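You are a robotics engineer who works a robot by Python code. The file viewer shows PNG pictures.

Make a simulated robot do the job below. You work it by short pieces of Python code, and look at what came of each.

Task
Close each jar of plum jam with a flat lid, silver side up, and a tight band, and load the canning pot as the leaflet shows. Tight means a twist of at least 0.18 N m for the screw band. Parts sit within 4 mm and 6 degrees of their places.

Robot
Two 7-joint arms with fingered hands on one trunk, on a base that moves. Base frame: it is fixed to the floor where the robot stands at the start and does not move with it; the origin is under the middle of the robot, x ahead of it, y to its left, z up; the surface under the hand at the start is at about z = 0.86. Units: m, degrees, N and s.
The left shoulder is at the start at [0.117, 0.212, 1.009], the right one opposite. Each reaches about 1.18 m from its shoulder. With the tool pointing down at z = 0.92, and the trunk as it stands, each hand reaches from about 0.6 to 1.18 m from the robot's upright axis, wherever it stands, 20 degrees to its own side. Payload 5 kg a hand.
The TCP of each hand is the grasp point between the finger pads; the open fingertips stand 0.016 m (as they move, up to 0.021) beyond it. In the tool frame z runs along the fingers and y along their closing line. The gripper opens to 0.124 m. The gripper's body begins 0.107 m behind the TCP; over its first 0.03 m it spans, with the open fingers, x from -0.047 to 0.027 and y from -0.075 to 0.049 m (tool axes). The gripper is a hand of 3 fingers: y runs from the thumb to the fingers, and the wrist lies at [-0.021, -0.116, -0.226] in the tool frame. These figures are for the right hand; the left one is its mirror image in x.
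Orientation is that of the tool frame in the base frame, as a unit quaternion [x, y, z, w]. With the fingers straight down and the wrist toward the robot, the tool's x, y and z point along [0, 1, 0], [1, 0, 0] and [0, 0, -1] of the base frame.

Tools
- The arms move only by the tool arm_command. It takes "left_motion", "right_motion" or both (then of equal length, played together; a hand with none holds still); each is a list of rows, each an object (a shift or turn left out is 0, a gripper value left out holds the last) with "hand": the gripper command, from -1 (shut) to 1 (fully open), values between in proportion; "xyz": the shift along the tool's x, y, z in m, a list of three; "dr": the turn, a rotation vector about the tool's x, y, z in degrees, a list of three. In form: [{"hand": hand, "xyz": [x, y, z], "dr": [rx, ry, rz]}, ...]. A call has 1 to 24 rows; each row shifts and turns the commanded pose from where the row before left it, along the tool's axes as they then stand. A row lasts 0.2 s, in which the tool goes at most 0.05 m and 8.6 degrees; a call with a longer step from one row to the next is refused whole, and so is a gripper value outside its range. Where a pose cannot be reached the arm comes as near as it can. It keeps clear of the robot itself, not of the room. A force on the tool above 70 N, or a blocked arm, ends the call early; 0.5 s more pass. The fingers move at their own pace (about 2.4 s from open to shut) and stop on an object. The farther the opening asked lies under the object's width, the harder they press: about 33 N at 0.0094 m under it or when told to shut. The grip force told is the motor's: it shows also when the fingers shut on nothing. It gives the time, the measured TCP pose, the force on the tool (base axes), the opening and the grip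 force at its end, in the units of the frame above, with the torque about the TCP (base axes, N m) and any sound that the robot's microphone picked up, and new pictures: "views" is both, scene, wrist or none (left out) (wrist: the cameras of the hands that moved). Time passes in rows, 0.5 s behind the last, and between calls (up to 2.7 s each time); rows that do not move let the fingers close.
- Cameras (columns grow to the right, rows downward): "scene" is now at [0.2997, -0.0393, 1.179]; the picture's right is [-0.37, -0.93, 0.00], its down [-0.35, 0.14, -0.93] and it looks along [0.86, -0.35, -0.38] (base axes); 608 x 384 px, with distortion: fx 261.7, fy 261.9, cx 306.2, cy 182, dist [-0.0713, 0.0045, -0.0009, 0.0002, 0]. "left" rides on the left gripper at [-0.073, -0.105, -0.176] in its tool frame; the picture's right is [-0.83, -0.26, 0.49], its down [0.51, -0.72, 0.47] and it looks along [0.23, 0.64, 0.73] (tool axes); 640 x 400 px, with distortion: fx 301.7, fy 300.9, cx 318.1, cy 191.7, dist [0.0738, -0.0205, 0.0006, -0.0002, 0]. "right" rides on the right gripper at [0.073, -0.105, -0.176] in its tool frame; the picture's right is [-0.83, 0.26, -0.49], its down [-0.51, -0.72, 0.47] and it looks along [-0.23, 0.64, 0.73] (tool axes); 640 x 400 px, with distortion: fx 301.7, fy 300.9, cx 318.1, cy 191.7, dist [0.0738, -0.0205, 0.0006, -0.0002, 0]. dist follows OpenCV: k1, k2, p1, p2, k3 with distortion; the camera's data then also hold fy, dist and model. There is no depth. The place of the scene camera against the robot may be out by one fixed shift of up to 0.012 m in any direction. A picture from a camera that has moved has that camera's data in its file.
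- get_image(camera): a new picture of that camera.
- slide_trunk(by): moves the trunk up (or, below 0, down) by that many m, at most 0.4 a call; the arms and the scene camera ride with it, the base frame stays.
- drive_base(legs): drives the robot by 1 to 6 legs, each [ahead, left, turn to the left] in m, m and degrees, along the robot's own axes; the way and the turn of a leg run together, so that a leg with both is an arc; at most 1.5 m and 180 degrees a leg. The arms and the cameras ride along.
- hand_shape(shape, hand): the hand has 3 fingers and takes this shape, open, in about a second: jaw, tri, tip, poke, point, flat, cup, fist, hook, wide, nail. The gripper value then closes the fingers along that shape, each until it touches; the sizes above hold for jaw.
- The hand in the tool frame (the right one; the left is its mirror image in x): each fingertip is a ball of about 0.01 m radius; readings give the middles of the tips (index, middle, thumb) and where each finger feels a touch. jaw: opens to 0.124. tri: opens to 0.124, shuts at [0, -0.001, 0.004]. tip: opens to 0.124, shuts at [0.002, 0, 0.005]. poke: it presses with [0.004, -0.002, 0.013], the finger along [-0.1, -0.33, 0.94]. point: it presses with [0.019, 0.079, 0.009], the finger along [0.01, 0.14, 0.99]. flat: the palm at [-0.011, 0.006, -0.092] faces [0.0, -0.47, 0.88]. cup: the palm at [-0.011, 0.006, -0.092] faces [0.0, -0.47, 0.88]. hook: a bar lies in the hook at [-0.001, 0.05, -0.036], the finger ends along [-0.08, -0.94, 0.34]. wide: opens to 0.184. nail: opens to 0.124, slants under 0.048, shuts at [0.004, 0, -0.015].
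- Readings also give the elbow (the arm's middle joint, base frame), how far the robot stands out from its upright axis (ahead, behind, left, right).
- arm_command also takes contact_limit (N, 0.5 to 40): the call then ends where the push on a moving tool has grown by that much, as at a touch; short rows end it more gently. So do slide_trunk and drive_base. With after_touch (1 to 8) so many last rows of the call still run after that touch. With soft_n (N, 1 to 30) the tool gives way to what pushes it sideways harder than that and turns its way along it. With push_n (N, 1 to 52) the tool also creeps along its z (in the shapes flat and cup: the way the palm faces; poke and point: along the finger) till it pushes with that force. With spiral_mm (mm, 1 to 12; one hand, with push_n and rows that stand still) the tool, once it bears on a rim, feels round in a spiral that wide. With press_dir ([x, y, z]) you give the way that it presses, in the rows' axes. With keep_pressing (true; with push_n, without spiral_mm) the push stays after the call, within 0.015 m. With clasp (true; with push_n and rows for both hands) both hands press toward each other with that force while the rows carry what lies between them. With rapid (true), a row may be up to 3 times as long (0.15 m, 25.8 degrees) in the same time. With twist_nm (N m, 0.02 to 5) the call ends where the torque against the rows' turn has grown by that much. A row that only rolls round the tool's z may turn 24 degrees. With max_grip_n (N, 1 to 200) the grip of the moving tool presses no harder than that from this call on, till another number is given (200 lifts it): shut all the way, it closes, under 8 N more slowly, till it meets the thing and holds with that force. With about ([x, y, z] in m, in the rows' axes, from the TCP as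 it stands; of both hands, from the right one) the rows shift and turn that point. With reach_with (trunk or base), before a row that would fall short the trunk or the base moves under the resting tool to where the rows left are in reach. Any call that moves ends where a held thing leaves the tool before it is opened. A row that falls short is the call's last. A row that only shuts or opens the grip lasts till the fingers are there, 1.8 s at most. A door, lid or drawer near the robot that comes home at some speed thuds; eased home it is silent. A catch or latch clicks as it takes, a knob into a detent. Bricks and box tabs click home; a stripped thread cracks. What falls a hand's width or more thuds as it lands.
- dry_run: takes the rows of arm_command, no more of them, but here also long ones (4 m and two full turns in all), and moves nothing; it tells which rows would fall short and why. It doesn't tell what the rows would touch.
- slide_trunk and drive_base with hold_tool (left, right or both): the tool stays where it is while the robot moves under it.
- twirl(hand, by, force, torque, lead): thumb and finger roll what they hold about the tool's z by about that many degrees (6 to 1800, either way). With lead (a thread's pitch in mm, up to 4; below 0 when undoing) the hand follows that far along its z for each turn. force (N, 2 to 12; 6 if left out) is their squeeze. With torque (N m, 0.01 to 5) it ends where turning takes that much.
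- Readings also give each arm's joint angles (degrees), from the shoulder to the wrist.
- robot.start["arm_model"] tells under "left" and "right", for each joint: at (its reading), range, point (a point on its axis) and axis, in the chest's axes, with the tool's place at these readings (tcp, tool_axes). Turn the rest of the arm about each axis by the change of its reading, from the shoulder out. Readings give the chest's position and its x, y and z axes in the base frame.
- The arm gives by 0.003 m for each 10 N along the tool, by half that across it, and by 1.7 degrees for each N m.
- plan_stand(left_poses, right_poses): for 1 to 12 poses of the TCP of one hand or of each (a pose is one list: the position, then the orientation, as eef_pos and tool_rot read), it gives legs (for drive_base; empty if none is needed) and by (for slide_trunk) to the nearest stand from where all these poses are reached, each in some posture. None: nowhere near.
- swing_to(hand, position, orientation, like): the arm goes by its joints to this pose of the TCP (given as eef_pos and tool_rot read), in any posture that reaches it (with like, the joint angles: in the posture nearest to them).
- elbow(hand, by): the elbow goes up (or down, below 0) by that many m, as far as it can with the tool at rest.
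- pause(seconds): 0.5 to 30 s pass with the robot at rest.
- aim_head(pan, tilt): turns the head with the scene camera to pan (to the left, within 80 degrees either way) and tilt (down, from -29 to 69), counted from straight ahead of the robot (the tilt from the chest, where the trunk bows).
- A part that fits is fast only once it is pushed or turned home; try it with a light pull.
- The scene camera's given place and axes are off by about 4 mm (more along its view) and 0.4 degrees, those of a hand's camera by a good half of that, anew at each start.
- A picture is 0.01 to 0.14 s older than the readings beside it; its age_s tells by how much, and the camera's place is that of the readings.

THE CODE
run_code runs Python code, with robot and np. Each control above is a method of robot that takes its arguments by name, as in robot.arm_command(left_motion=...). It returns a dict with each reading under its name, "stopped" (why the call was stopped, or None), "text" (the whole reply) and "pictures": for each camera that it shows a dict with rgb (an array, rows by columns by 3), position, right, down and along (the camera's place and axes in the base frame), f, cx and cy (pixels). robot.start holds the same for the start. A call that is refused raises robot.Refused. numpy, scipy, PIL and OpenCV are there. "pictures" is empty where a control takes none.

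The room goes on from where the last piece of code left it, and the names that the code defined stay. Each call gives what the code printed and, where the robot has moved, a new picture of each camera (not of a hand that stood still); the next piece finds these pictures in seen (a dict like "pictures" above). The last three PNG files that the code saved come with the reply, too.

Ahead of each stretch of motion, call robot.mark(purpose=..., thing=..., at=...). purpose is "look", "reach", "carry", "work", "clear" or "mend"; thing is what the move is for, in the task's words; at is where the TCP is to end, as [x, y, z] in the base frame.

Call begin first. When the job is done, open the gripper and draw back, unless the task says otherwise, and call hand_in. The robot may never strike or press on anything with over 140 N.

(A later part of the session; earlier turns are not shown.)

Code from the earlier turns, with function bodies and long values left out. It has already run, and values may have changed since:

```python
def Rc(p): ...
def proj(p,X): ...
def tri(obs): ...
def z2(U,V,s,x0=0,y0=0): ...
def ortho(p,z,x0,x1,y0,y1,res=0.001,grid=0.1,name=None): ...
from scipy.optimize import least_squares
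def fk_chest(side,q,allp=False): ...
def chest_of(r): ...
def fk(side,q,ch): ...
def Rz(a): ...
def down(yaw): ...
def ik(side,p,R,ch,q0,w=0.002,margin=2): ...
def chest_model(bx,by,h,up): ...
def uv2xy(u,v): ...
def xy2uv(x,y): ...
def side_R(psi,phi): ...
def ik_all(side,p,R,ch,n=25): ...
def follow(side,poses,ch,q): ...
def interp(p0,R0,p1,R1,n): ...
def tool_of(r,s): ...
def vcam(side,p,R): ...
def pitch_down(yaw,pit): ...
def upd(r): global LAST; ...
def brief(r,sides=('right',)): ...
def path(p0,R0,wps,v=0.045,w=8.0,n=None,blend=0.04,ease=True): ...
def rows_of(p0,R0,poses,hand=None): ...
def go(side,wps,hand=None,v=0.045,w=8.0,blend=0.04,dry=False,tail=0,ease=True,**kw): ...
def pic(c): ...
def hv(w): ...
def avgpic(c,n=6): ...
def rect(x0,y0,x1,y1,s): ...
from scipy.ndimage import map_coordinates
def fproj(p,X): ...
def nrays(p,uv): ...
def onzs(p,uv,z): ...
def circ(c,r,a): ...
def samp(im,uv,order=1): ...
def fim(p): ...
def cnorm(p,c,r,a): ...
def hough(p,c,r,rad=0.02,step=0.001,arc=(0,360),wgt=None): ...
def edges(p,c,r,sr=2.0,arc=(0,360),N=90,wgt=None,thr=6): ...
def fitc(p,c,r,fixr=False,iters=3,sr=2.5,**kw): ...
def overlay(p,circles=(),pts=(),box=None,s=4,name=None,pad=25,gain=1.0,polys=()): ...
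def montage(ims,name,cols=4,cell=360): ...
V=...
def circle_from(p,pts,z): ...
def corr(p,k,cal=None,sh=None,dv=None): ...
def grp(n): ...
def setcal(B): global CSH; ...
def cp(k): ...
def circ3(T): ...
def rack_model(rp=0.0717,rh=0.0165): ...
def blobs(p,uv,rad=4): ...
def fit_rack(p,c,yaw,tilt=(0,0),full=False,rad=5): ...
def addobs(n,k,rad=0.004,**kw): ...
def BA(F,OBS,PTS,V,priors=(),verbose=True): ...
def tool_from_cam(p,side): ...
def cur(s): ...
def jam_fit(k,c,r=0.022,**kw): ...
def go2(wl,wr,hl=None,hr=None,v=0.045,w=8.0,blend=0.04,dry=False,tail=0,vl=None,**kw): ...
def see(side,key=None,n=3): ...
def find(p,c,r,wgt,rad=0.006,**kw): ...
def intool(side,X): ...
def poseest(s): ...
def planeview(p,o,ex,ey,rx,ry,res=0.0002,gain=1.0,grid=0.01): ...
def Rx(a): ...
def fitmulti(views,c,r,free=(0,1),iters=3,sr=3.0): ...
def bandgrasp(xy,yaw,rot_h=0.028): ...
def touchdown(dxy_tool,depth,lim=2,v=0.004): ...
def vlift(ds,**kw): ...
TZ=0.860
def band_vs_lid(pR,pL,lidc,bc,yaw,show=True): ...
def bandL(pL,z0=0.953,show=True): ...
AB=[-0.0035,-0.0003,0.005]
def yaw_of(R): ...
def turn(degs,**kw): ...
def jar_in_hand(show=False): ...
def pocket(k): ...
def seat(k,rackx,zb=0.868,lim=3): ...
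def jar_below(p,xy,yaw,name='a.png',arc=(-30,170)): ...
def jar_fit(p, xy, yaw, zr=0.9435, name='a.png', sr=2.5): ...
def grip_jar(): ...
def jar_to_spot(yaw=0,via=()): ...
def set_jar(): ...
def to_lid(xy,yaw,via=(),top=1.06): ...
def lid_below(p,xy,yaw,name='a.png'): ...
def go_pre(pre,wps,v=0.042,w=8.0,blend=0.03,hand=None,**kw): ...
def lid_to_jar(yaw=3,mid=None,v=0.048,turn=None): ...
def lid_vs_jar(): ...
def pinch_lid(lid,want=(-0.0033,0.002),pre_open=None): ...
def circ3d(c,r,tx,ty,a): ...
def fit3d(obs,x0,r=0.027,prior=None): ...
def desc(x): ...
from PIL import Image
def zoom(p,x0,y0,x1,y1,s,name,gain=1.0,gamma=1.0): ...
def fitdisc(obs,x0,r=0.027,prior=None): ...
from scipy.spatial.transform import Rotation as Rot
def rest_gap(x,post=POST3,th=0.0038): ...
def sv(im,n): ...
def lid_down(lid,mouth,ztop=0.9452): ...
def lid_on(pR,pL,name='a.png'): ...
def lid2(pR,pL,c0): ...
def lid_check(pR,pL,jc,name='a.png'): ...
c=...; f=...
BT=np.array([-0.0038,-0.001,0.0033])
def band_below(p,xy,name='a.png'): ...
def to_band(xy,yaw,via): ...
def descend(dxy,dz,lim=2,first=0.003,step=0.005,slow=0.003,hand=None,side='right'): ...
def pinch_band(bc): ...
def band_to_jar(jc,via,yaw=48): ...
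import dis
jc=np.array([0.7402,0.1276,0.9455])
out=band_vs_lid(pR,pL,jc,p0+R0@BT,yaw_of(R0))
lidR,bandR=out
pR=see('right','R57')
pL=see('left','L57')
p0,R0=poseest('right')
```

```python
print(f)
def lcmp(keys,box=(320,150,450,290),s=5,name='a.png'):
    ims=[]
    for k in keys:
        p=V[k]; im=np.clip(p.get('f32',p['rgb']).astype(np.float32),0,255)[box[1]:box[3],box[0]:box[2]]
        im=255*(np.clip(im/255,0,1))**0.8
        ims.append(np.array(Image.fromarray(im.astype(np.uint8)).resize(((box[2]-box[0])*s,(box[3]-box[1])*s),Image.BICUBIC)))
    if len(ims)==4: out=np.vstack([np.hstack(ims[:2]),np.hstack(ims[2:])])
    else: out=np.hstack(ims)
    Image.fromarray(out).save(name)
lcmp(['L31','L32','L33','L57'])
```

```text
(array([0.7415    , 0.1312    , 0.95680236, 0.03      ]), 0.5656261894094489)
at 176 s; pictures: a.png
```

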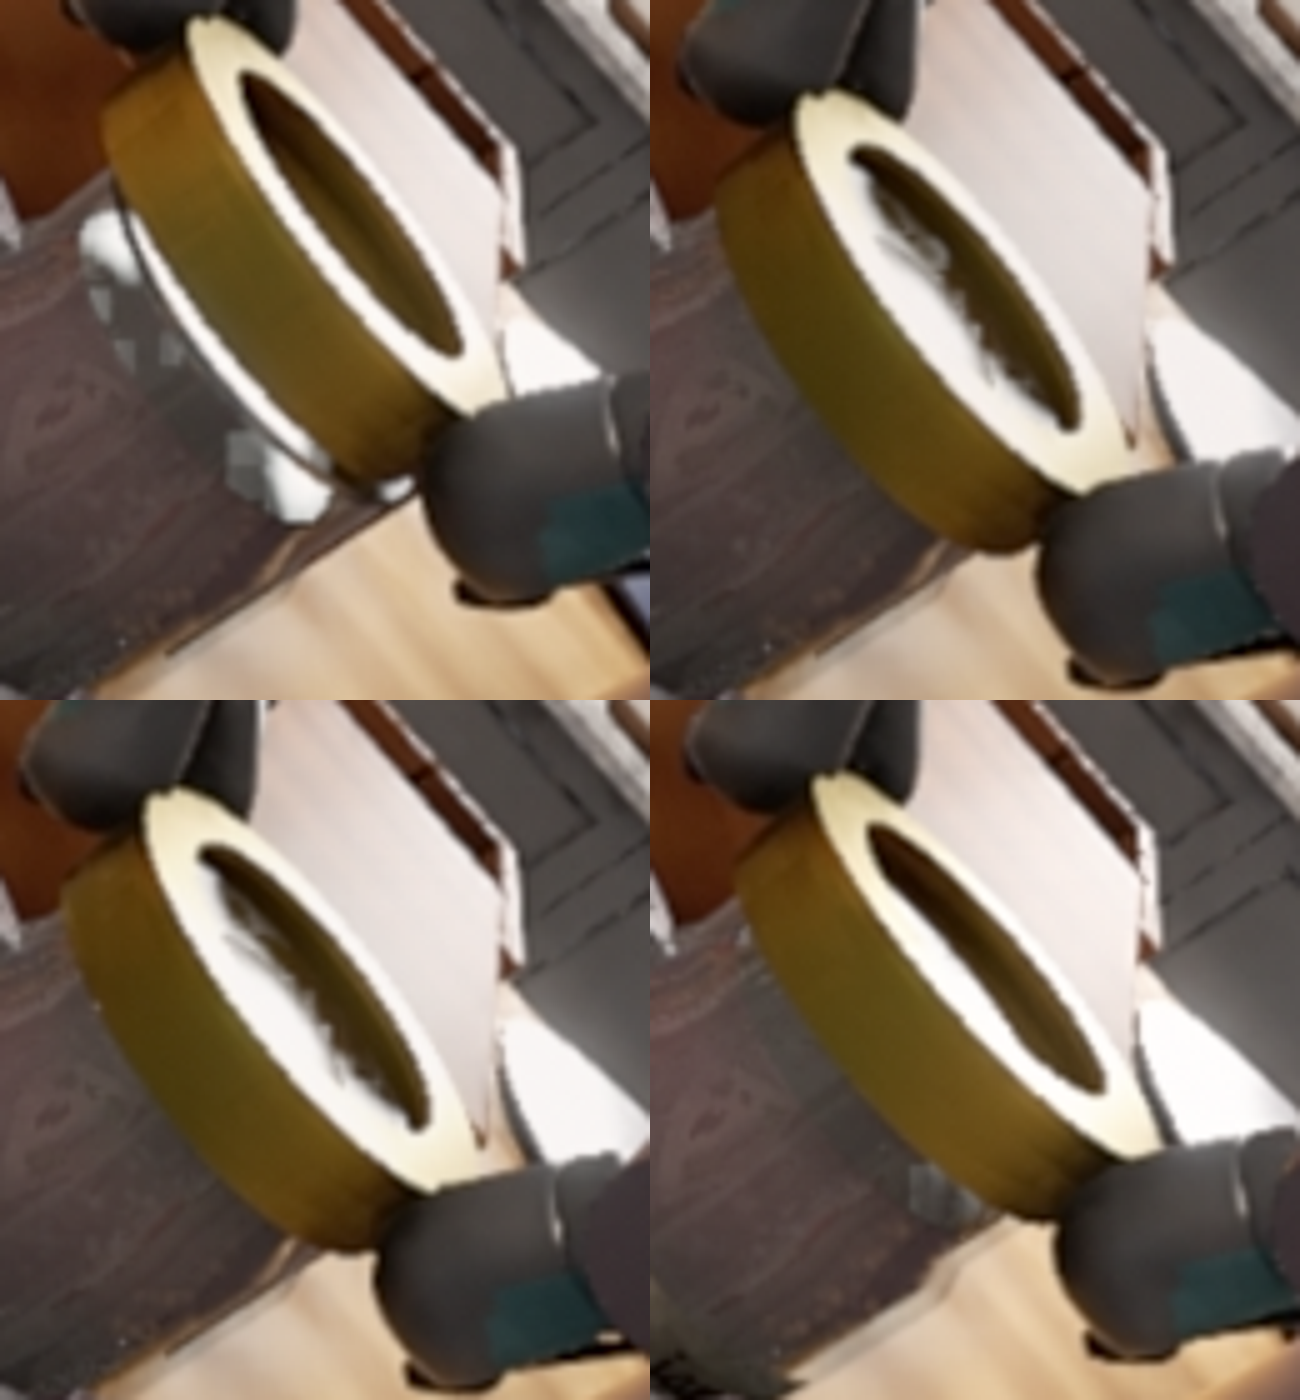

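```python
p0,R0=poseest('right')
robot.mark(purpose='work',thing='screw band',at=[float(p0[0]),float(p0[1]),0.951])
r=upd(robot.arm_command(right_motion=[{'hand':hv(0.048),'xyz':[0,0,0.0015]}]+[{'xyz':[0,0,0.0015]}]*3+[{'xyz':[0,0,0.001]},{'xyz':[0,0,0]}],max_grip_n=2,contact_limit=8)); brief(r)
pR=see('right','R58'); pL=see('left','L58')
print(bandL(pL))
lcmp(['L33','L34','L57','L58'])
```

```text
t 177.1 stopped: None
  right [0.7403 0.1319 0.9522] yaw 47.7 tilt 0.5 F [-0.4, 0.0, 3.2] T [-0.04, 0.04, 0.02] w 0.0531 gf 2.1
     tips [[0.009, 0.0363, 0.0046], [-0.0159, 0.0362, 0.0052], [-0.0004, -0.0389, 0.0039]] q [123.5, 25.8, -90.1, 101.3, -108.4, 57.8, -146.5] elb [0.5304, -0.3899, 1.1773]
  | left_touch: [[-0.0086, 0.0265, 0.0052], [0.0154, 0.0268, 0.004], [0.0005, -0.0301, 0.0026]]
  | right_touch: [[0.0056, 0.0286, 0.0053], [-0.0118, 0.0289, 0.0037], [-0.0001, -0.0291, 0.0049]]
  | right joints allow a turn about the tool's z of: [350.0, -10.0]
(array([0.7415   , 0.1312   , 0.9565625, 0.03     ]), 0.7170803086681848)
at 177 s; pictures: scene, right, a.png
```

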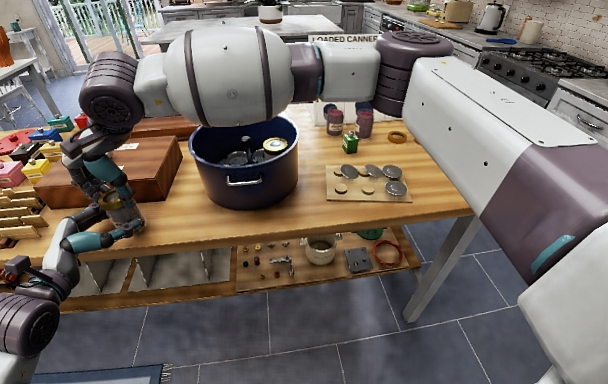

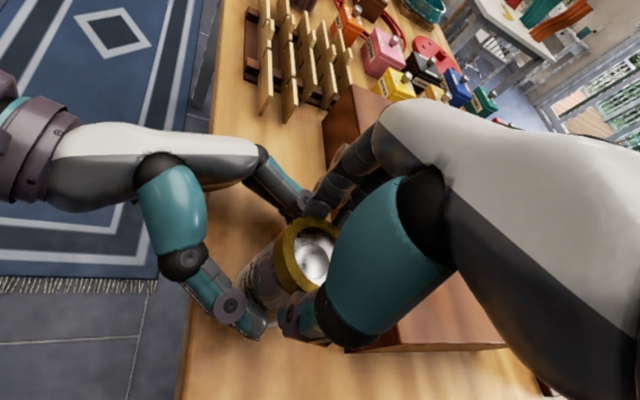

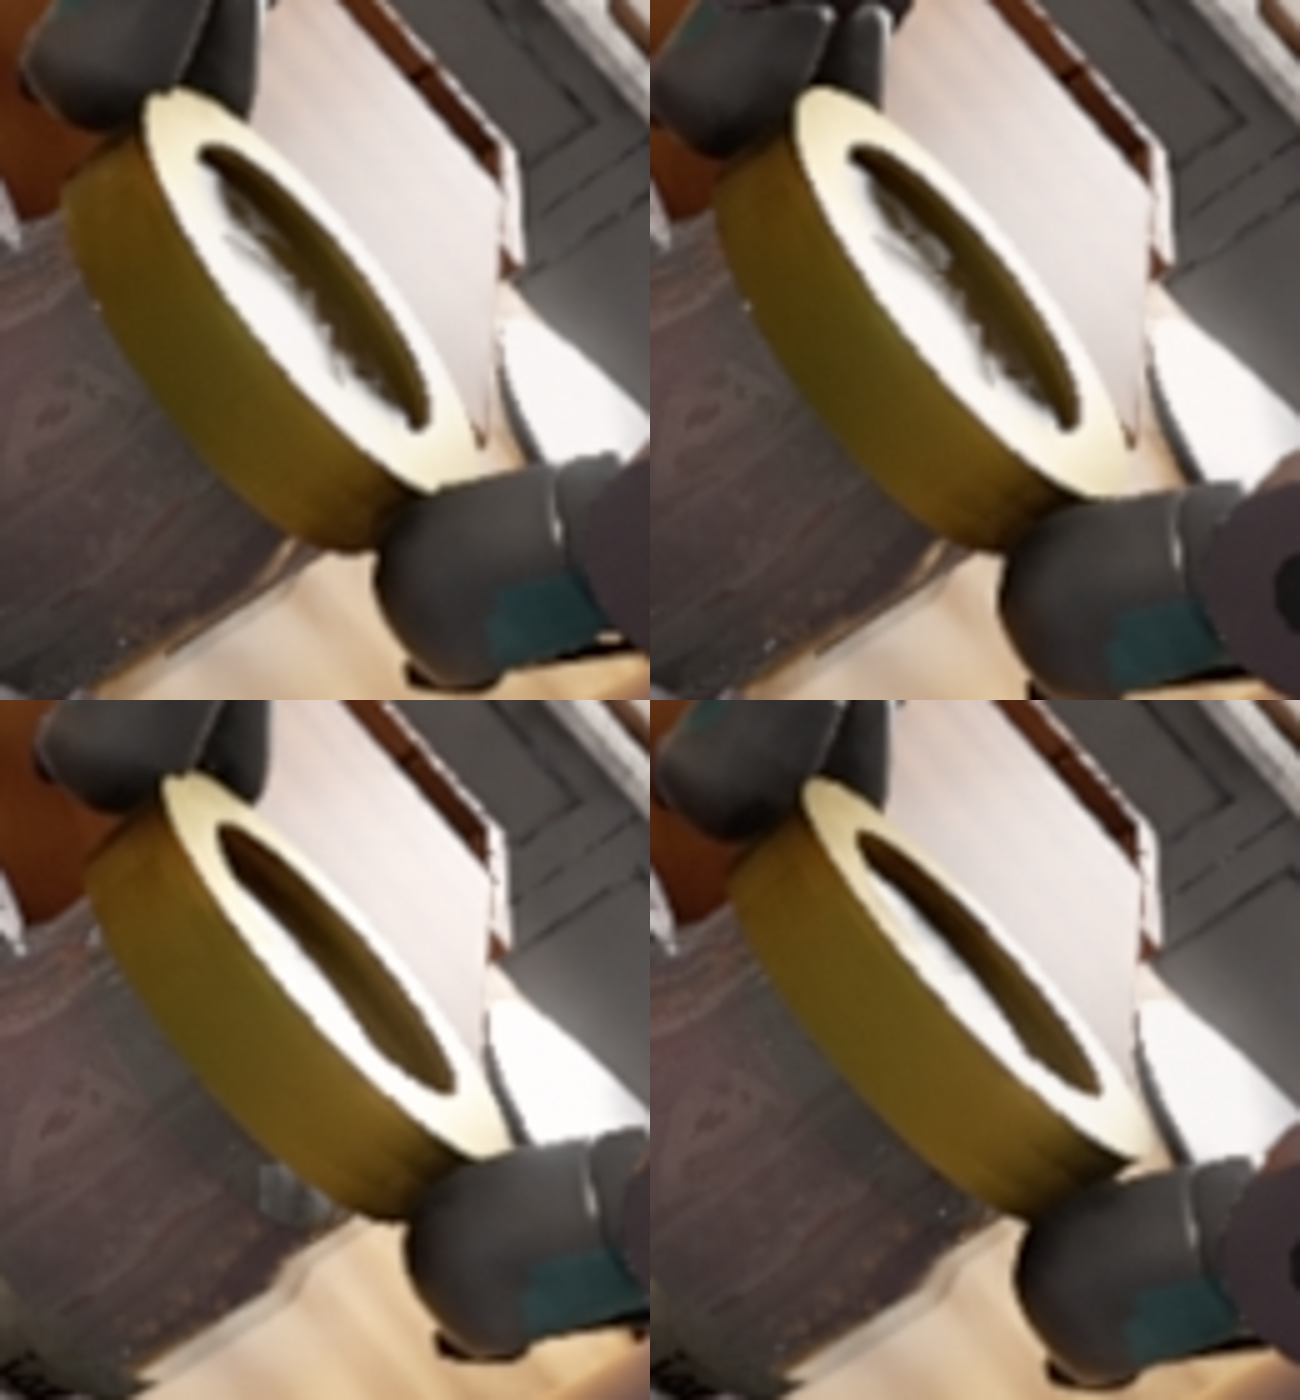

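```python
def fitrings(obs,x0,prior=None):
    """obs: (p,pts,r,dz)"""
    a=np.linspace(0,2*np.pi,721)
    def f(x):
        n=Rot.from_rotvec([x[3],x[4],0]).as_matrix()[:,2]; out=[]
        for p,pts,r,dz in obs:
            uv=fproj(p,circ3d(x[:3]+n*dz,r,x[3],x[4],a))
            out+=list(np.sqrt(((pts[:,None,:]-uv[None])**2).sum(-1).min(1)+0.01))
        if prior: out+=list(prior(x))
        return np.array(out)
    s=least_squares(f,x0,x_scale=[.001,.001,.001,.02,.02],loss='soft_l1',f_scale=0.5)
    return s.x,float(np.sqrt(np.mean(s.fun**2)))
def band3d(pR,pL,c0,name='a.png',useR=True):
    yaw=yaw_of(tool_from_cam(pR,'right')[1]); x=np.r_[c0,0,0]
    for sr in (4,2.5):
        c=x[:3]
        E=lambda p,c,r,**kw: (lambda e:e[0] if isinstance(e,tuple) else e)(edges(p,c,r,sr=sr,**kw))
        obs=[(pL,E(pL,c,0.03,arc=(80,230),wgt=(-1,-1,-1)),0.03,0),
             (pL,E(pL,c,0.0214,arc=(-110,40),wgt=(1,1,1)),0.0214,0)]
        if useR: obs.append((pR,E(pR,c,0.0214,arc=(yaw+10,yaw+150),wgt=(0.5,0.5,-1.2)),0.0214,0))
        x,res=fitrings(obs,x)
    print([len(o[1]) for o in obs],round(res,2),desc(x))
    a=np.linspace(0,2*np.pi,120); n=Rot.from_rotvec([x[3],x[4],0]).as_matrix()[:,2]
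    P=[circ3d(x[:3],0.03,x[3],x[4],a),circ3d(x[:3],0.0214,x[3],x[4],a),circ3d(x[:3]-n*0.0128,0.03,x[3],x[4],a)]
    uv=fproj(pR,P[0]); bR=(int(uv[:,0].min())-15,int(uv[:,1].min())-15,int(uv[:,0].max())+5,int(uv[:,1].max())+15)
    montage([overlay(pR,polys=P,pts=[q for o in obs[2:] for q in o[1]],box=bR,s=6,gain=1.3),overlay(pL,polys=P,pts=[q for o in obs[:2] for q in o[1]],box=(320,150,450,290),s=6)],name,2,780)
    return x
print(cp('L58')['position'])
x1=band3d(cp('R33'),cp('L33'),np.array([0.7415,0.1312,0.953]),'b.png')
x=band3d(cp('R58'),cp('L58'),np.array([0.7415,0.1295,0.955]))
```

```text
[0.58094786 0.22276201 1.00626972]
[79, 90, 90] 0.31 ('centre', array([0.7407, 0.1305, 0.9535]), 'tilt 0.5 downhill heading 57.7', 'low z 0.9532 high z 0.9537')
[57, 90, 80] 0.94 ('centre', array([0.7409, 0.1293, 0.9558]), 'tilt 3.1 downhill heading 14.8', 'low z 0.9543 high z 0.9572')
at 177 s; pictures: b.png, a.png
```

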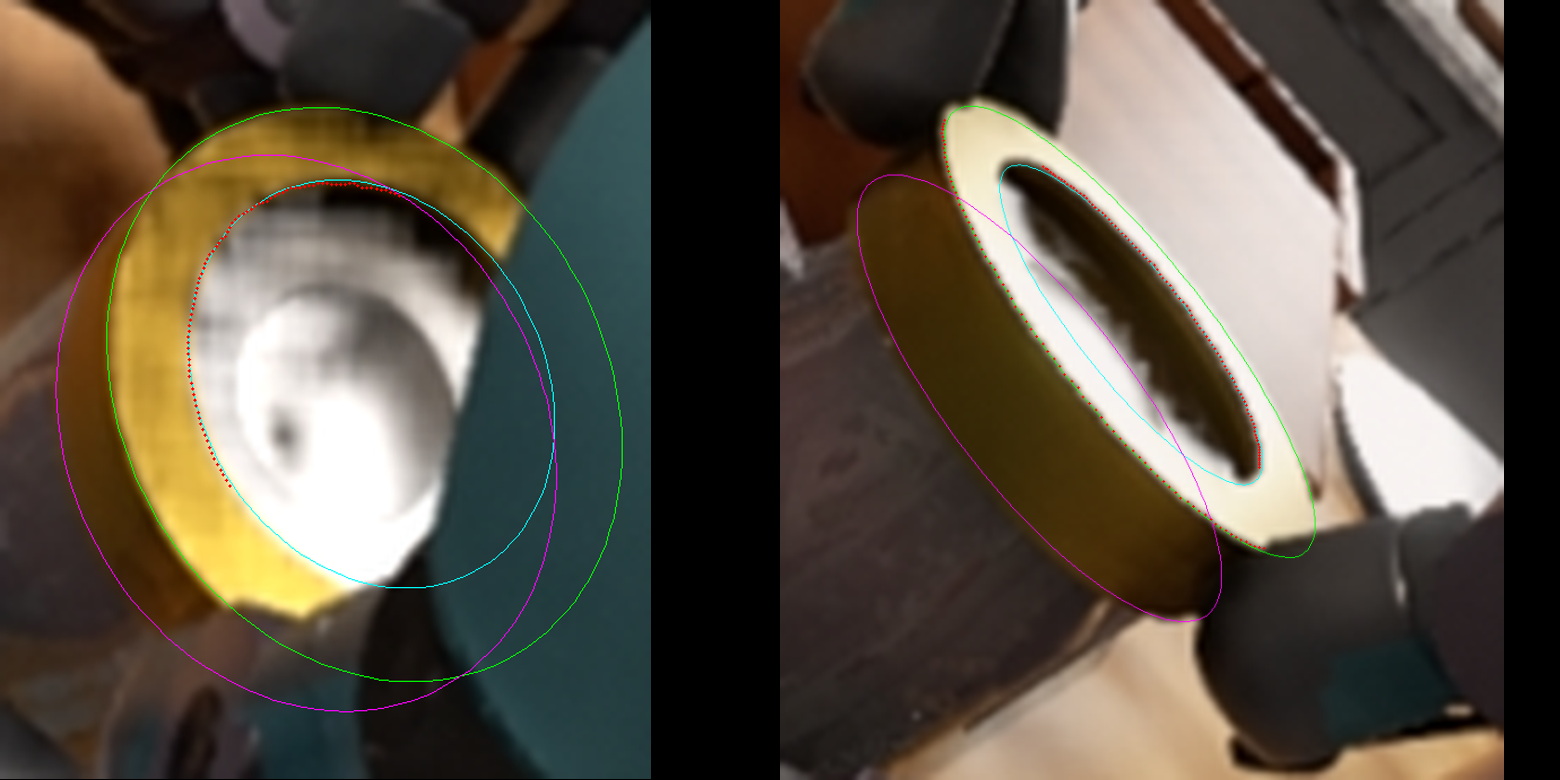

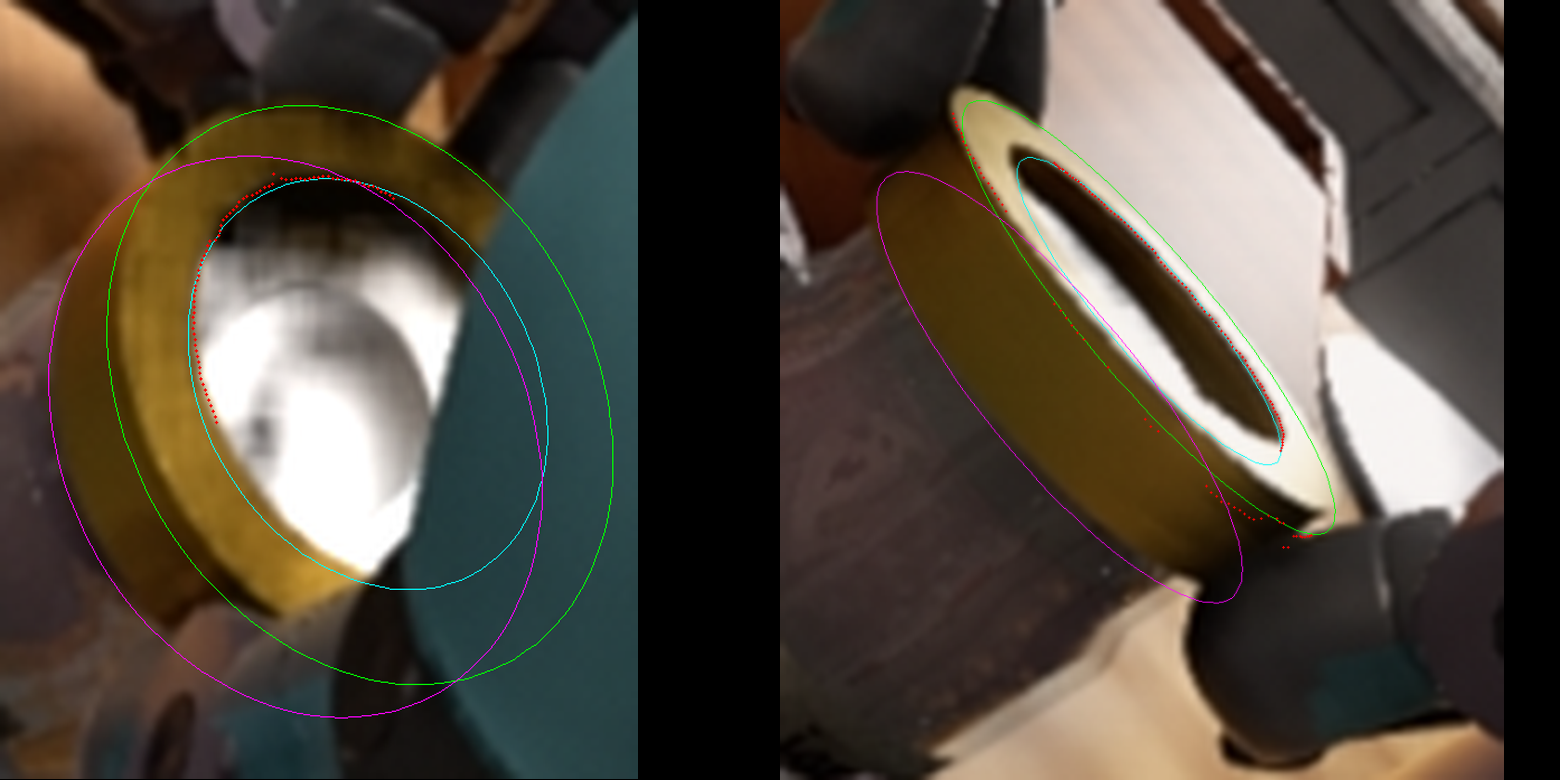

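```python
def edges3(p,x,r,dz,arc,wgt,sr=3.0,N=70,thr=6):
    n=Rot.from_rotvec([x[3],x[4],0]).as_matrix()[:,2]; c=x[:3]+n*dz
    a=np.radians(np.linspace(arc[0],arc[1],N))
    uv=fproj(p,circ3d(c,r,x[3],x[4],a)); uv2=fproj(p,circ3d(c,r,x[3],x[4],a+0.01)); uo=fproj(p,circ3d(c,r*1.05,x[3],x[4],a))
    t=uv2-uv; t/=np.linalg.norm(t,axis=1)[:,None]; nn=np.c_[t[:,1],-t[:,0]]
    nn*=np.sign(((uo-uv)*nn).sum(1))[:,None]
    im=p.get('f32',p['rgb']).astype(np.float32)@np.array(wgt,np.float32)
    ss=np.arange(-sr,sr+0.01,0.125); out=[]
    for q,m in zip(uv,nn):
        Q=q+ss[:,None]*m
        g=map_coordinates(im,[(Q+0.75*m)[:,1],(Q+0.75*m)[:,0]],order=1)-map_coordinates(im,[(Q-0.75*m)[:,1],(Q-0.75*m)[:,0]],order=1)
        i=g.argmax()
        if g[i]>thr and 0<i<len(ss)-1: out.append(Q[i])
    return np.array(out).reshape(-1,2)
def band3d(pR,pL,c0,name='a.png',useR=True,t0=(0,0)):
    yaw=yaw_of(tool_from_cam(pR,'right')[1]); x=np.r_[c0,t0]
    for sr in (6,4,2.5,2):
        obs=[(pL,edges3(pL,x,0.03,0,(75,215),(-1,-1,-1),sr,thr=40),0.03,0),
             (pL,edges3(pL,x,0.0214,0,(-110,50),(1,1,1),sr,thr=40),0.0214,0)]
        if useR: obs.append((pR,edges3(pR,x,0.0214,0,(yaw+10,yaw+170),(0.5,0.5,-1.2),sr),0.0214,0))
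        x,res=fitrings(obs,x)
    print([len(o[1]) for o in obs],round(res,2),desc(x))
    a=np.linspace(0,2*np.pi,120); n=Rot.from_rotvec([x[3],x[4],0]).as_matrix()[:,2]
    P=[circ3d(x[:3],0.03,x[3],x[4],a),circ3d(x[:3],0.0214,x[3],x[4],a),circ3d(x[:3]-n*0.0128,0.03,x[3],x[4],a)]
    uv=fproj(pR,P[0]); bR=(int(uv[:,0].min())-15,int(uv[:,1].min())-15,int(uv[:,0].max())+5,int(uv[:,1].max())+15)
    montage([overlay(pR,polys=P,pts=[q for o in obs[2:] for q in o[1]],box=bR,s=6,gain=1.3),overlay(pL,polys=P,pts=[q for o in obs[:2] for q in o[1]],box=(320,150,450,290),s=6)],name,2,780)
    print('bottom centre',np.round(x[:3]-n*0.0128,4))
    return x
x1=band3d(cp('R33'),cp('L33'),np.array([0.7415,0.1312,0.953]),'b.png')
x=band3d(cp('R57'),cp('L57'),np.array([0.7415,0.1295,0.956]),'b.png')
x=band3d(cp('R58'),cp('L58'),np.array([0.7415,0.1295,0.956]),t0=(0,0.06))
def lid3d(pL,c0):
    x=np.r_[c0,0,0]
    for sr in (4,2.5,2):
        obs=[(pL,edges3(pL,x,0.027,0,(0,360),(-1,-1,-1),sr,thr=40,N=140),0.027,0)]
        x,res=fitrings(obs,x)
    print('lid',len(obs[0][1]),round(res,2),desc(x)); return x
lid3d(cp('L27'),np.array([0.7407,0.1305,0.9455])); lid3d(cp('L56'),np.array([0.7407,0.129,0.9455]))
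```

```text
[67, 70, 70] 0.38 ('centre', array([0.7407, 0.1305, 0.9535]), 'tilt 0.4 downhill heading 63.0', 'low z 0.9533 high z 0.9537')
bottom centre [0.7406 0.1304 0.9407]
[70, 70, 70] 0.51 ('centre', array([0.7415, 0.1297, 0.9573]), 'tilt 4.1 downhill heading 17.4', 'low z 0.9554 high z 0.9592')
bottom centre [0.7407 0.1295 0.9445]
[70, 70, 70] 0.48 ('centre', array([0.7411, 0.1302, 0.9565]), 'tilt 6.5 downhill heading 15.1', 'low z 0.9534 high z 0.9595')
bottom centre [0.7397 0.1298 0.9438]
lid 140 0.23 ('centre', array([0.7414, 0.1309, 0.9465]), 'tilt 0.6 downhill heading 141.3', 'low z 0.9462 high z 0.9468')
lid 140 0.29 ('centre', array([0.7399, 0.1301, 0.9469]), 'tilt 0.7 downhill heading 144.6', 'low z 0.9466 high z 0.9473')
at 177 s; pictures: b.png, a.png
```

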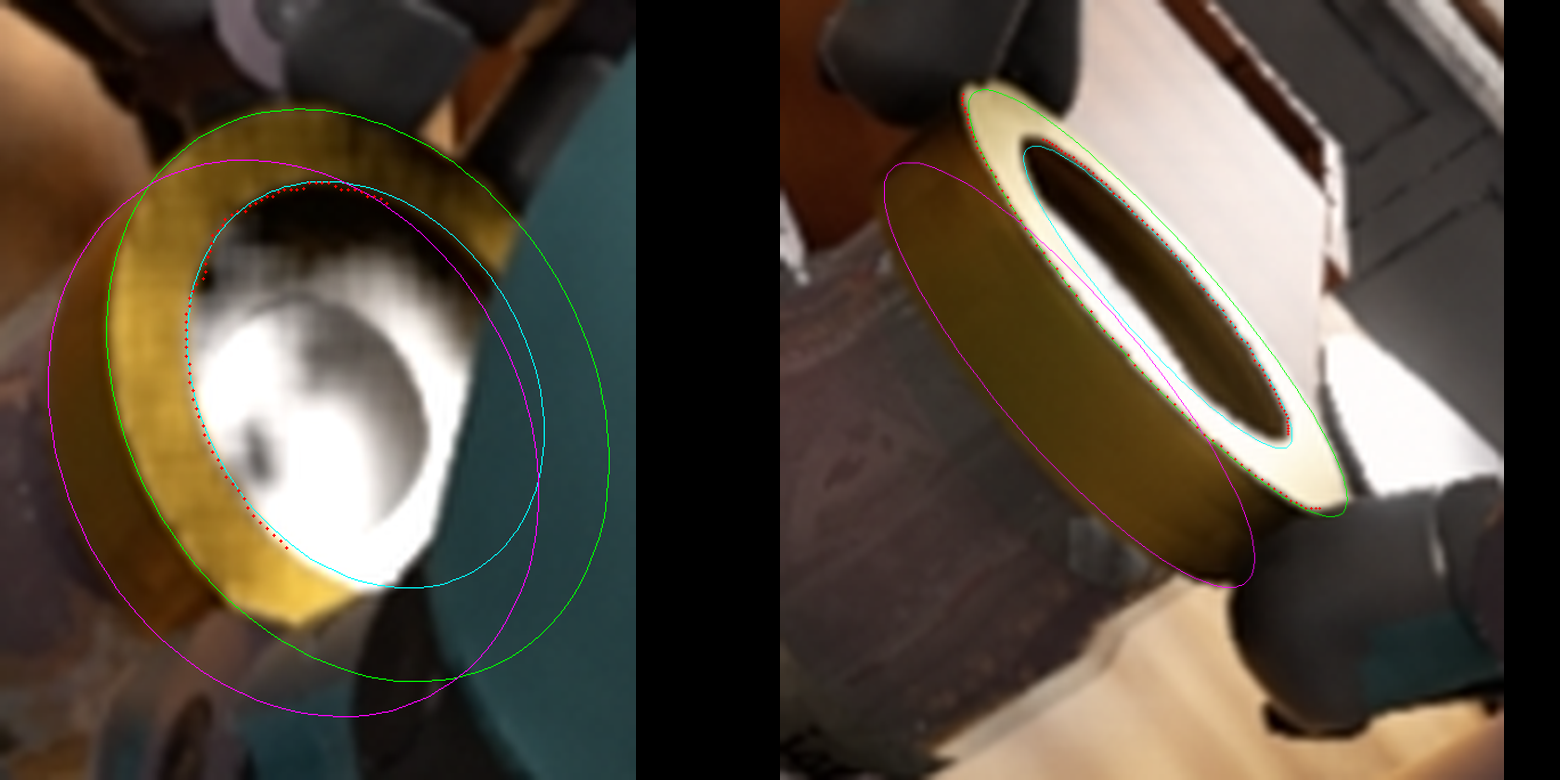

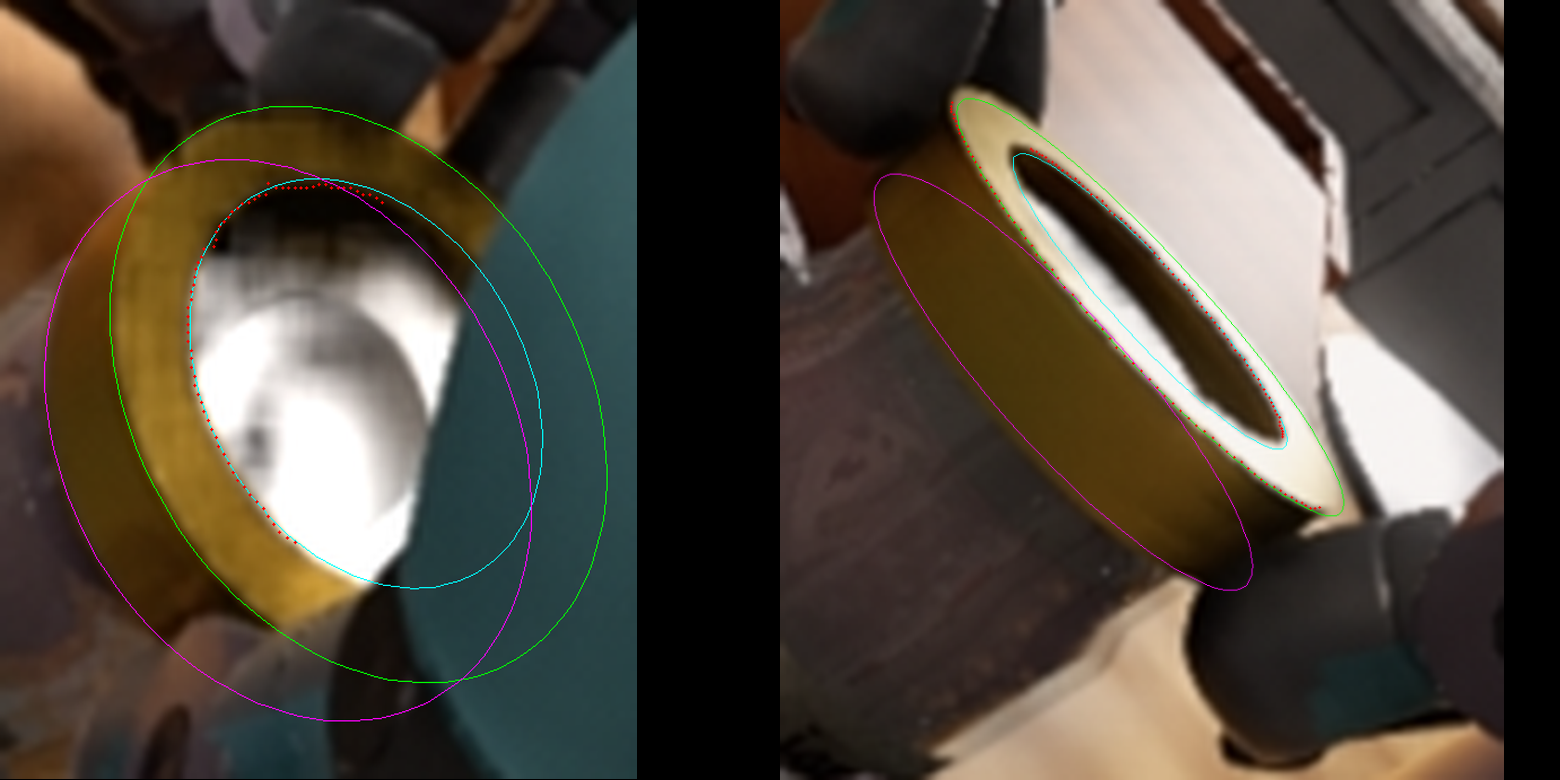

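```python
p0,R0=cur('right')
robot.mark(purpose='mend',thing='screw band',at=(p0+[-0.002,-0.0005,0]).tolist())
s=R0.T@np.array([-0.0011,-0.0003,0.0002])
r=upd(robot.arm_command(right_motion=[{'xyz':s.tolist()},{'xyz':s.tolist()},{'xyz':[0,0,0]},{'xyz':[0,0,0]},{'hand':hv(0.061),'xyz':[0,0,0]}])); brief(r)
pR=see('right','R59'); pL=see('left','L59')
x=band3d(pR,pL,np.array([0.7405,0.130,0.955]),t0=(0,0.04))
```

```text
t 179.1 stopped: None
  right [0.7374 0.1322 0.95  ] yaw 47.7 tilt 0.5 F [0.0, -0.1, -0.5] T [0.01, 0.02, 0.01] w 0.061 gf 0.1
     tips [[0.0092, 0.0404, 0.0047], [-0.0159, 0.0397, 0.0046], [-0.0002, -0.0426, 0.0039]] q [123.4, 26.0, -90.1, 101.8, -108.7, 57.8, -146.1] elb [0.5322, -0.3885, 1.1719]
  | left_mean force: [-0.13, 0.25, 0.18]
  | left_touch: [[-0.0087, 0.0269, 0.0048], [0.015, 0.027, 0.004], [-0.0003, -0.0308, 0.0032]]
  | right_mean force: [0.19, 0.02, -0.03]
  | right joints allow a turn about the tool's z of: [350.0, -10.0]
[70, 70, 70] 0.61 ('centre', array([0.7397, 0.1285, 0.9535]), 'tilt 0.5 downhill heading 95.8', 'low z 0.9533 high z 0.9537')
bottom centre [0.7397 0.1284 0.9407]
at 179 s; pictures: scene, right, a.png
```

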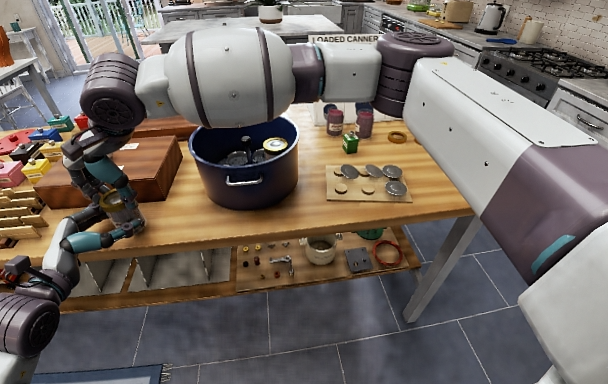

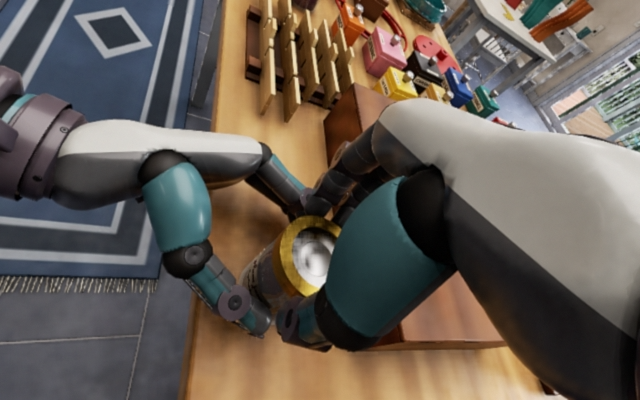

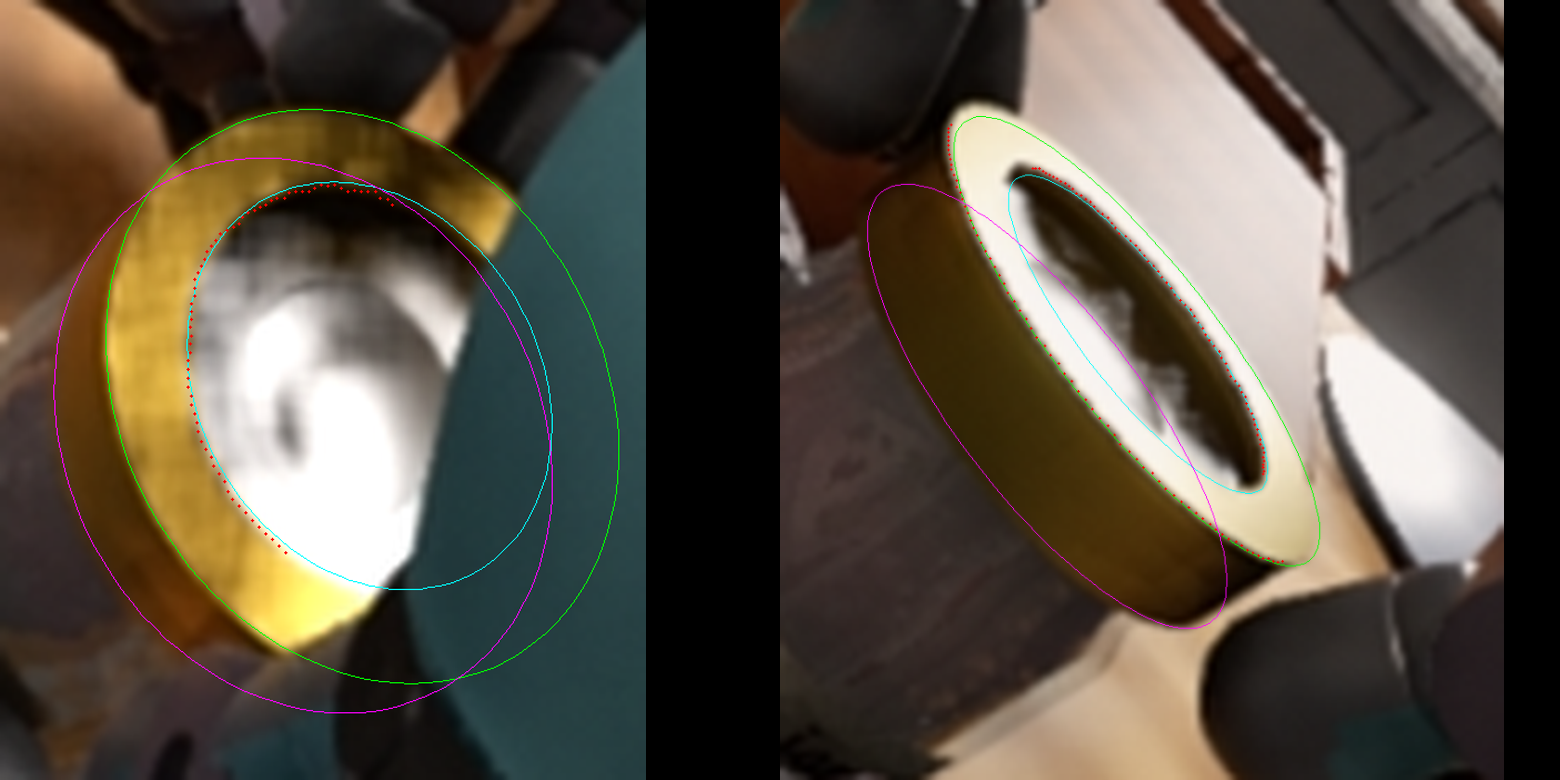

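```python
p0,R0=cur('right')
robot.mark(purpose='work',thing='screw band',at=p0.tolist())
r=upd(robot.arm_command(right_motion=[{'hand':-1}],left_motion=[{'hand':-1}],max_grip_n=14)); brief(r,('right','left'))
r=turn([6,14]+[20]*12+[16,16,14,14,12,6],push_n=3,twist_nm=0.2)
pR=see('right','R60'); pL=see('left','L60')
lcmp(['L59','L60'])
```

```text
t 180.2 stopped: None
  right [0.7365 0.1312 0.9488] yaw 47.8 tilt 0.5 F [-0.6, 0.3, 1.4] T [0.05, -0.03, 0.0] w 0.0526 gf 13.8
     tips [[0.0081, 0.0351, 0.0045], [-0.0165, 0.0359, 0.0042], [-0.0002, -0.0372, 0.0031]] q [123.4, 26.0, -90.1, 101.9, -108.8, 57.8, -146.1] elb [0.5268, -0.3881, 1.1725]
  left [0.7424 0.1301 0.8938] yaw 25.8 tilt 76.8 F [0.1, -0.6, 0.0] T [0.03, 0.01, 0.04] w 0.0509 gf 13.6
     tips [[-0.0091, 0.0338, 0.005], [0.0152, 0.0339, 0.0043], [-0.0011, -0.0396, 0.0041]] q [40.7, 37.1, -17.0, 120.9, -151.0, 33.4, -86.2] elb [0.1774, 0.4915, 0.7853]
  | left_mean force: [-0.38, 0.19, -0.05]
  | left_touch: [[-0.0082, 0.0262, 0.004], [0.0164, 0.027, 0.0038], [0.0004, -0.031, 0.0025]]
  | right_mean force: [0.11, -0.1, -0.04]
  | right_touch: [[0.0062, 0.0288, 0.005], [-0.0124, 0.0283, 0.0037], [-0.0004, -0.029, 0.0026]]
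  | left joints allow a turn about the tool's z of: [140.0, -330.0]
  | right joints allow a turn about the tool's z of: [350.0, -10.0]
t 185.3 stopped: None
  right [0.7375 0.1294 0.947 ] yaw 69.5 tilt 0.3 F [0.7, 0.4, 2.9] T [0.05, -0.01, 0.06] w 0.0506 gf 13.9
     tips [[0.0088, 0.0351, 0.0049], [-0.0165, 0.0352, 0.0048], [0.002, -0.037, 0.0039]] q [149.5, 17.7, -126.1, 95.9, -56.0, 26.5, 167.9] elb [0.5079, -0.3313, 1.3588]
  left [0.7422 0.1299 0.8938] yaw 25.9 tilt 76.9 F [0.6, -1.6, -0.3] T [0.01, -0.01, -0.02] w 0.0509 gf 14.1
     tips [[-0.0091, 0.0338, 0.005], [0.0152, 0.0339, 0.0043], [0.0006, -0.0389, 0.0041]] q [40.7, 37.1, -17.1, 120.9, -151.0, 33.3, -86.2] elb [0.1774, 0.4915, 0.7853]
  | left_touch: [[-0.008, 0.0267, 0.0035], [0.0158, 0.0271, 0.0046], [0.0001, -0.0311, 0.0028]]
  | right_touch: [[0.0068, 0.0293, 0.0049], [-0.0135, 0.028, 0.0046], [0.0004, -0.0296, 0.004]]
  | right joints allow a turn about the tool's z of: [10.0, -350.0]
axis [0.7405 0.1282 0.9416]
at 185 s; pictures: scene, right, a.png
```

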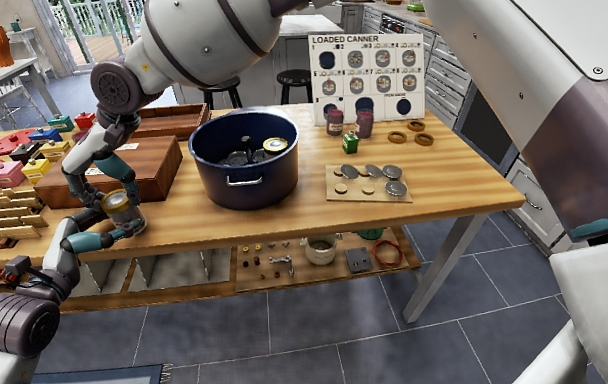

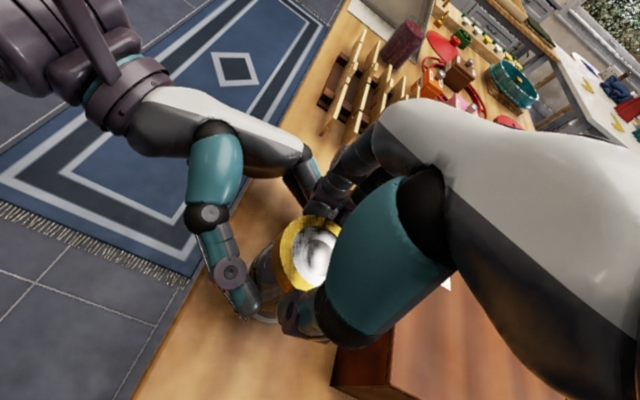

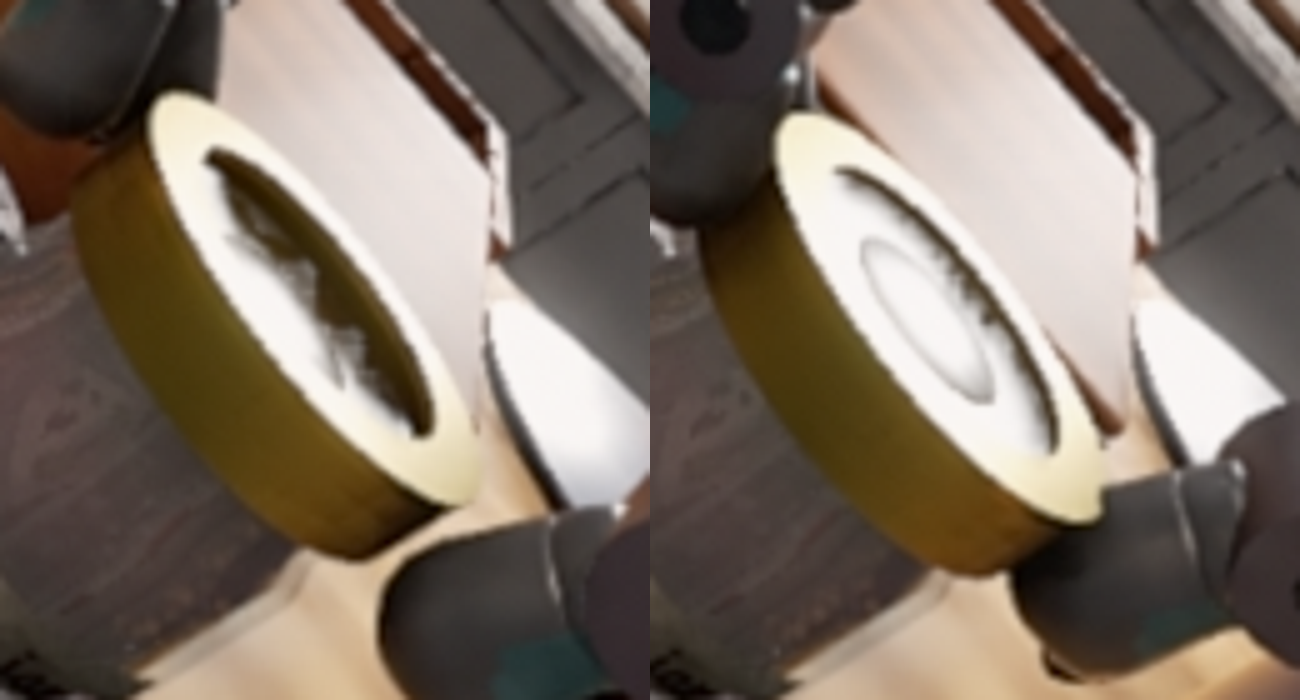

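```python
x=band3d(pR,pL,np.array([0.7400,0.129,0.9495]),useR=False)
def rewind(deg):
    n=int(np.ceil((deg-26)/20)); ds=[8]+[(deg-26)/n]*n+[12,6]
    rows=[{'hand':hv(0.074),'xyz':[0,0,0]}]+[{'dr':[0,0,-d]} for d in ds]
    r=upd(robot.arm_command(right_motion=rows,about=list(map(float,AB)))); brief(r)
    p0,R0=poseest('right'); print('axis',np.round(p0+R0@np.array(AB),4)); return r
r=rewind(150)
pR=see('right','R61'); pL=see('left','L61')
JTOP=TZ+0.0893-poseest('right')[0][2]
top,m=jar_in_hand(True); print('top',np.round(top,4),m,'in tool',np.round(intool('right',top),4))
```

```text
[70, 70] 0.2 ('centre', array([0.7371, 0.1304, 0.9507]), 'tilt 0.1 downhill heading 7.0', 'low z 0.9506 high z 0.9508')
bottom centre [0.7371 0.1304 0.9379]
t 189.1 stopped: None
  right [0.7423 0.1258 0.9457] yaw -140.1 tilt 0.1 F [0.2, 0.0, -0.5] T [-0.04, -0.01, 0.02] w 0.0746 gf 0.0
     tips [[0.0073, 0.0463, 0.0051], [-0.0156, 0.0463, 0.0049], [0.0001, -0.0484, 0.0038]] q [132.7, -5.2, -108.7, 55.7, -58.6, 115.2, 19.2] elb [0.5528, -0.1345, 1.234]
  | left_touch: [[-0.0077, 0.0255, 0.0044], [0.0164, 0.0269, 0.0035], [0.0002, -0.0301, 0.0021]]
  | right joints allow a turn about the tool's z of: [160.0, -200.0]
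axis [0.7414 0.1289 0.9406]
top [0.7421 0.1308 0.9492] 0.13505505298857945 in tool [-0.0051 -0.0011 -0.0037]
at 189 s; pictures: scene, right, a.png, b.png
```

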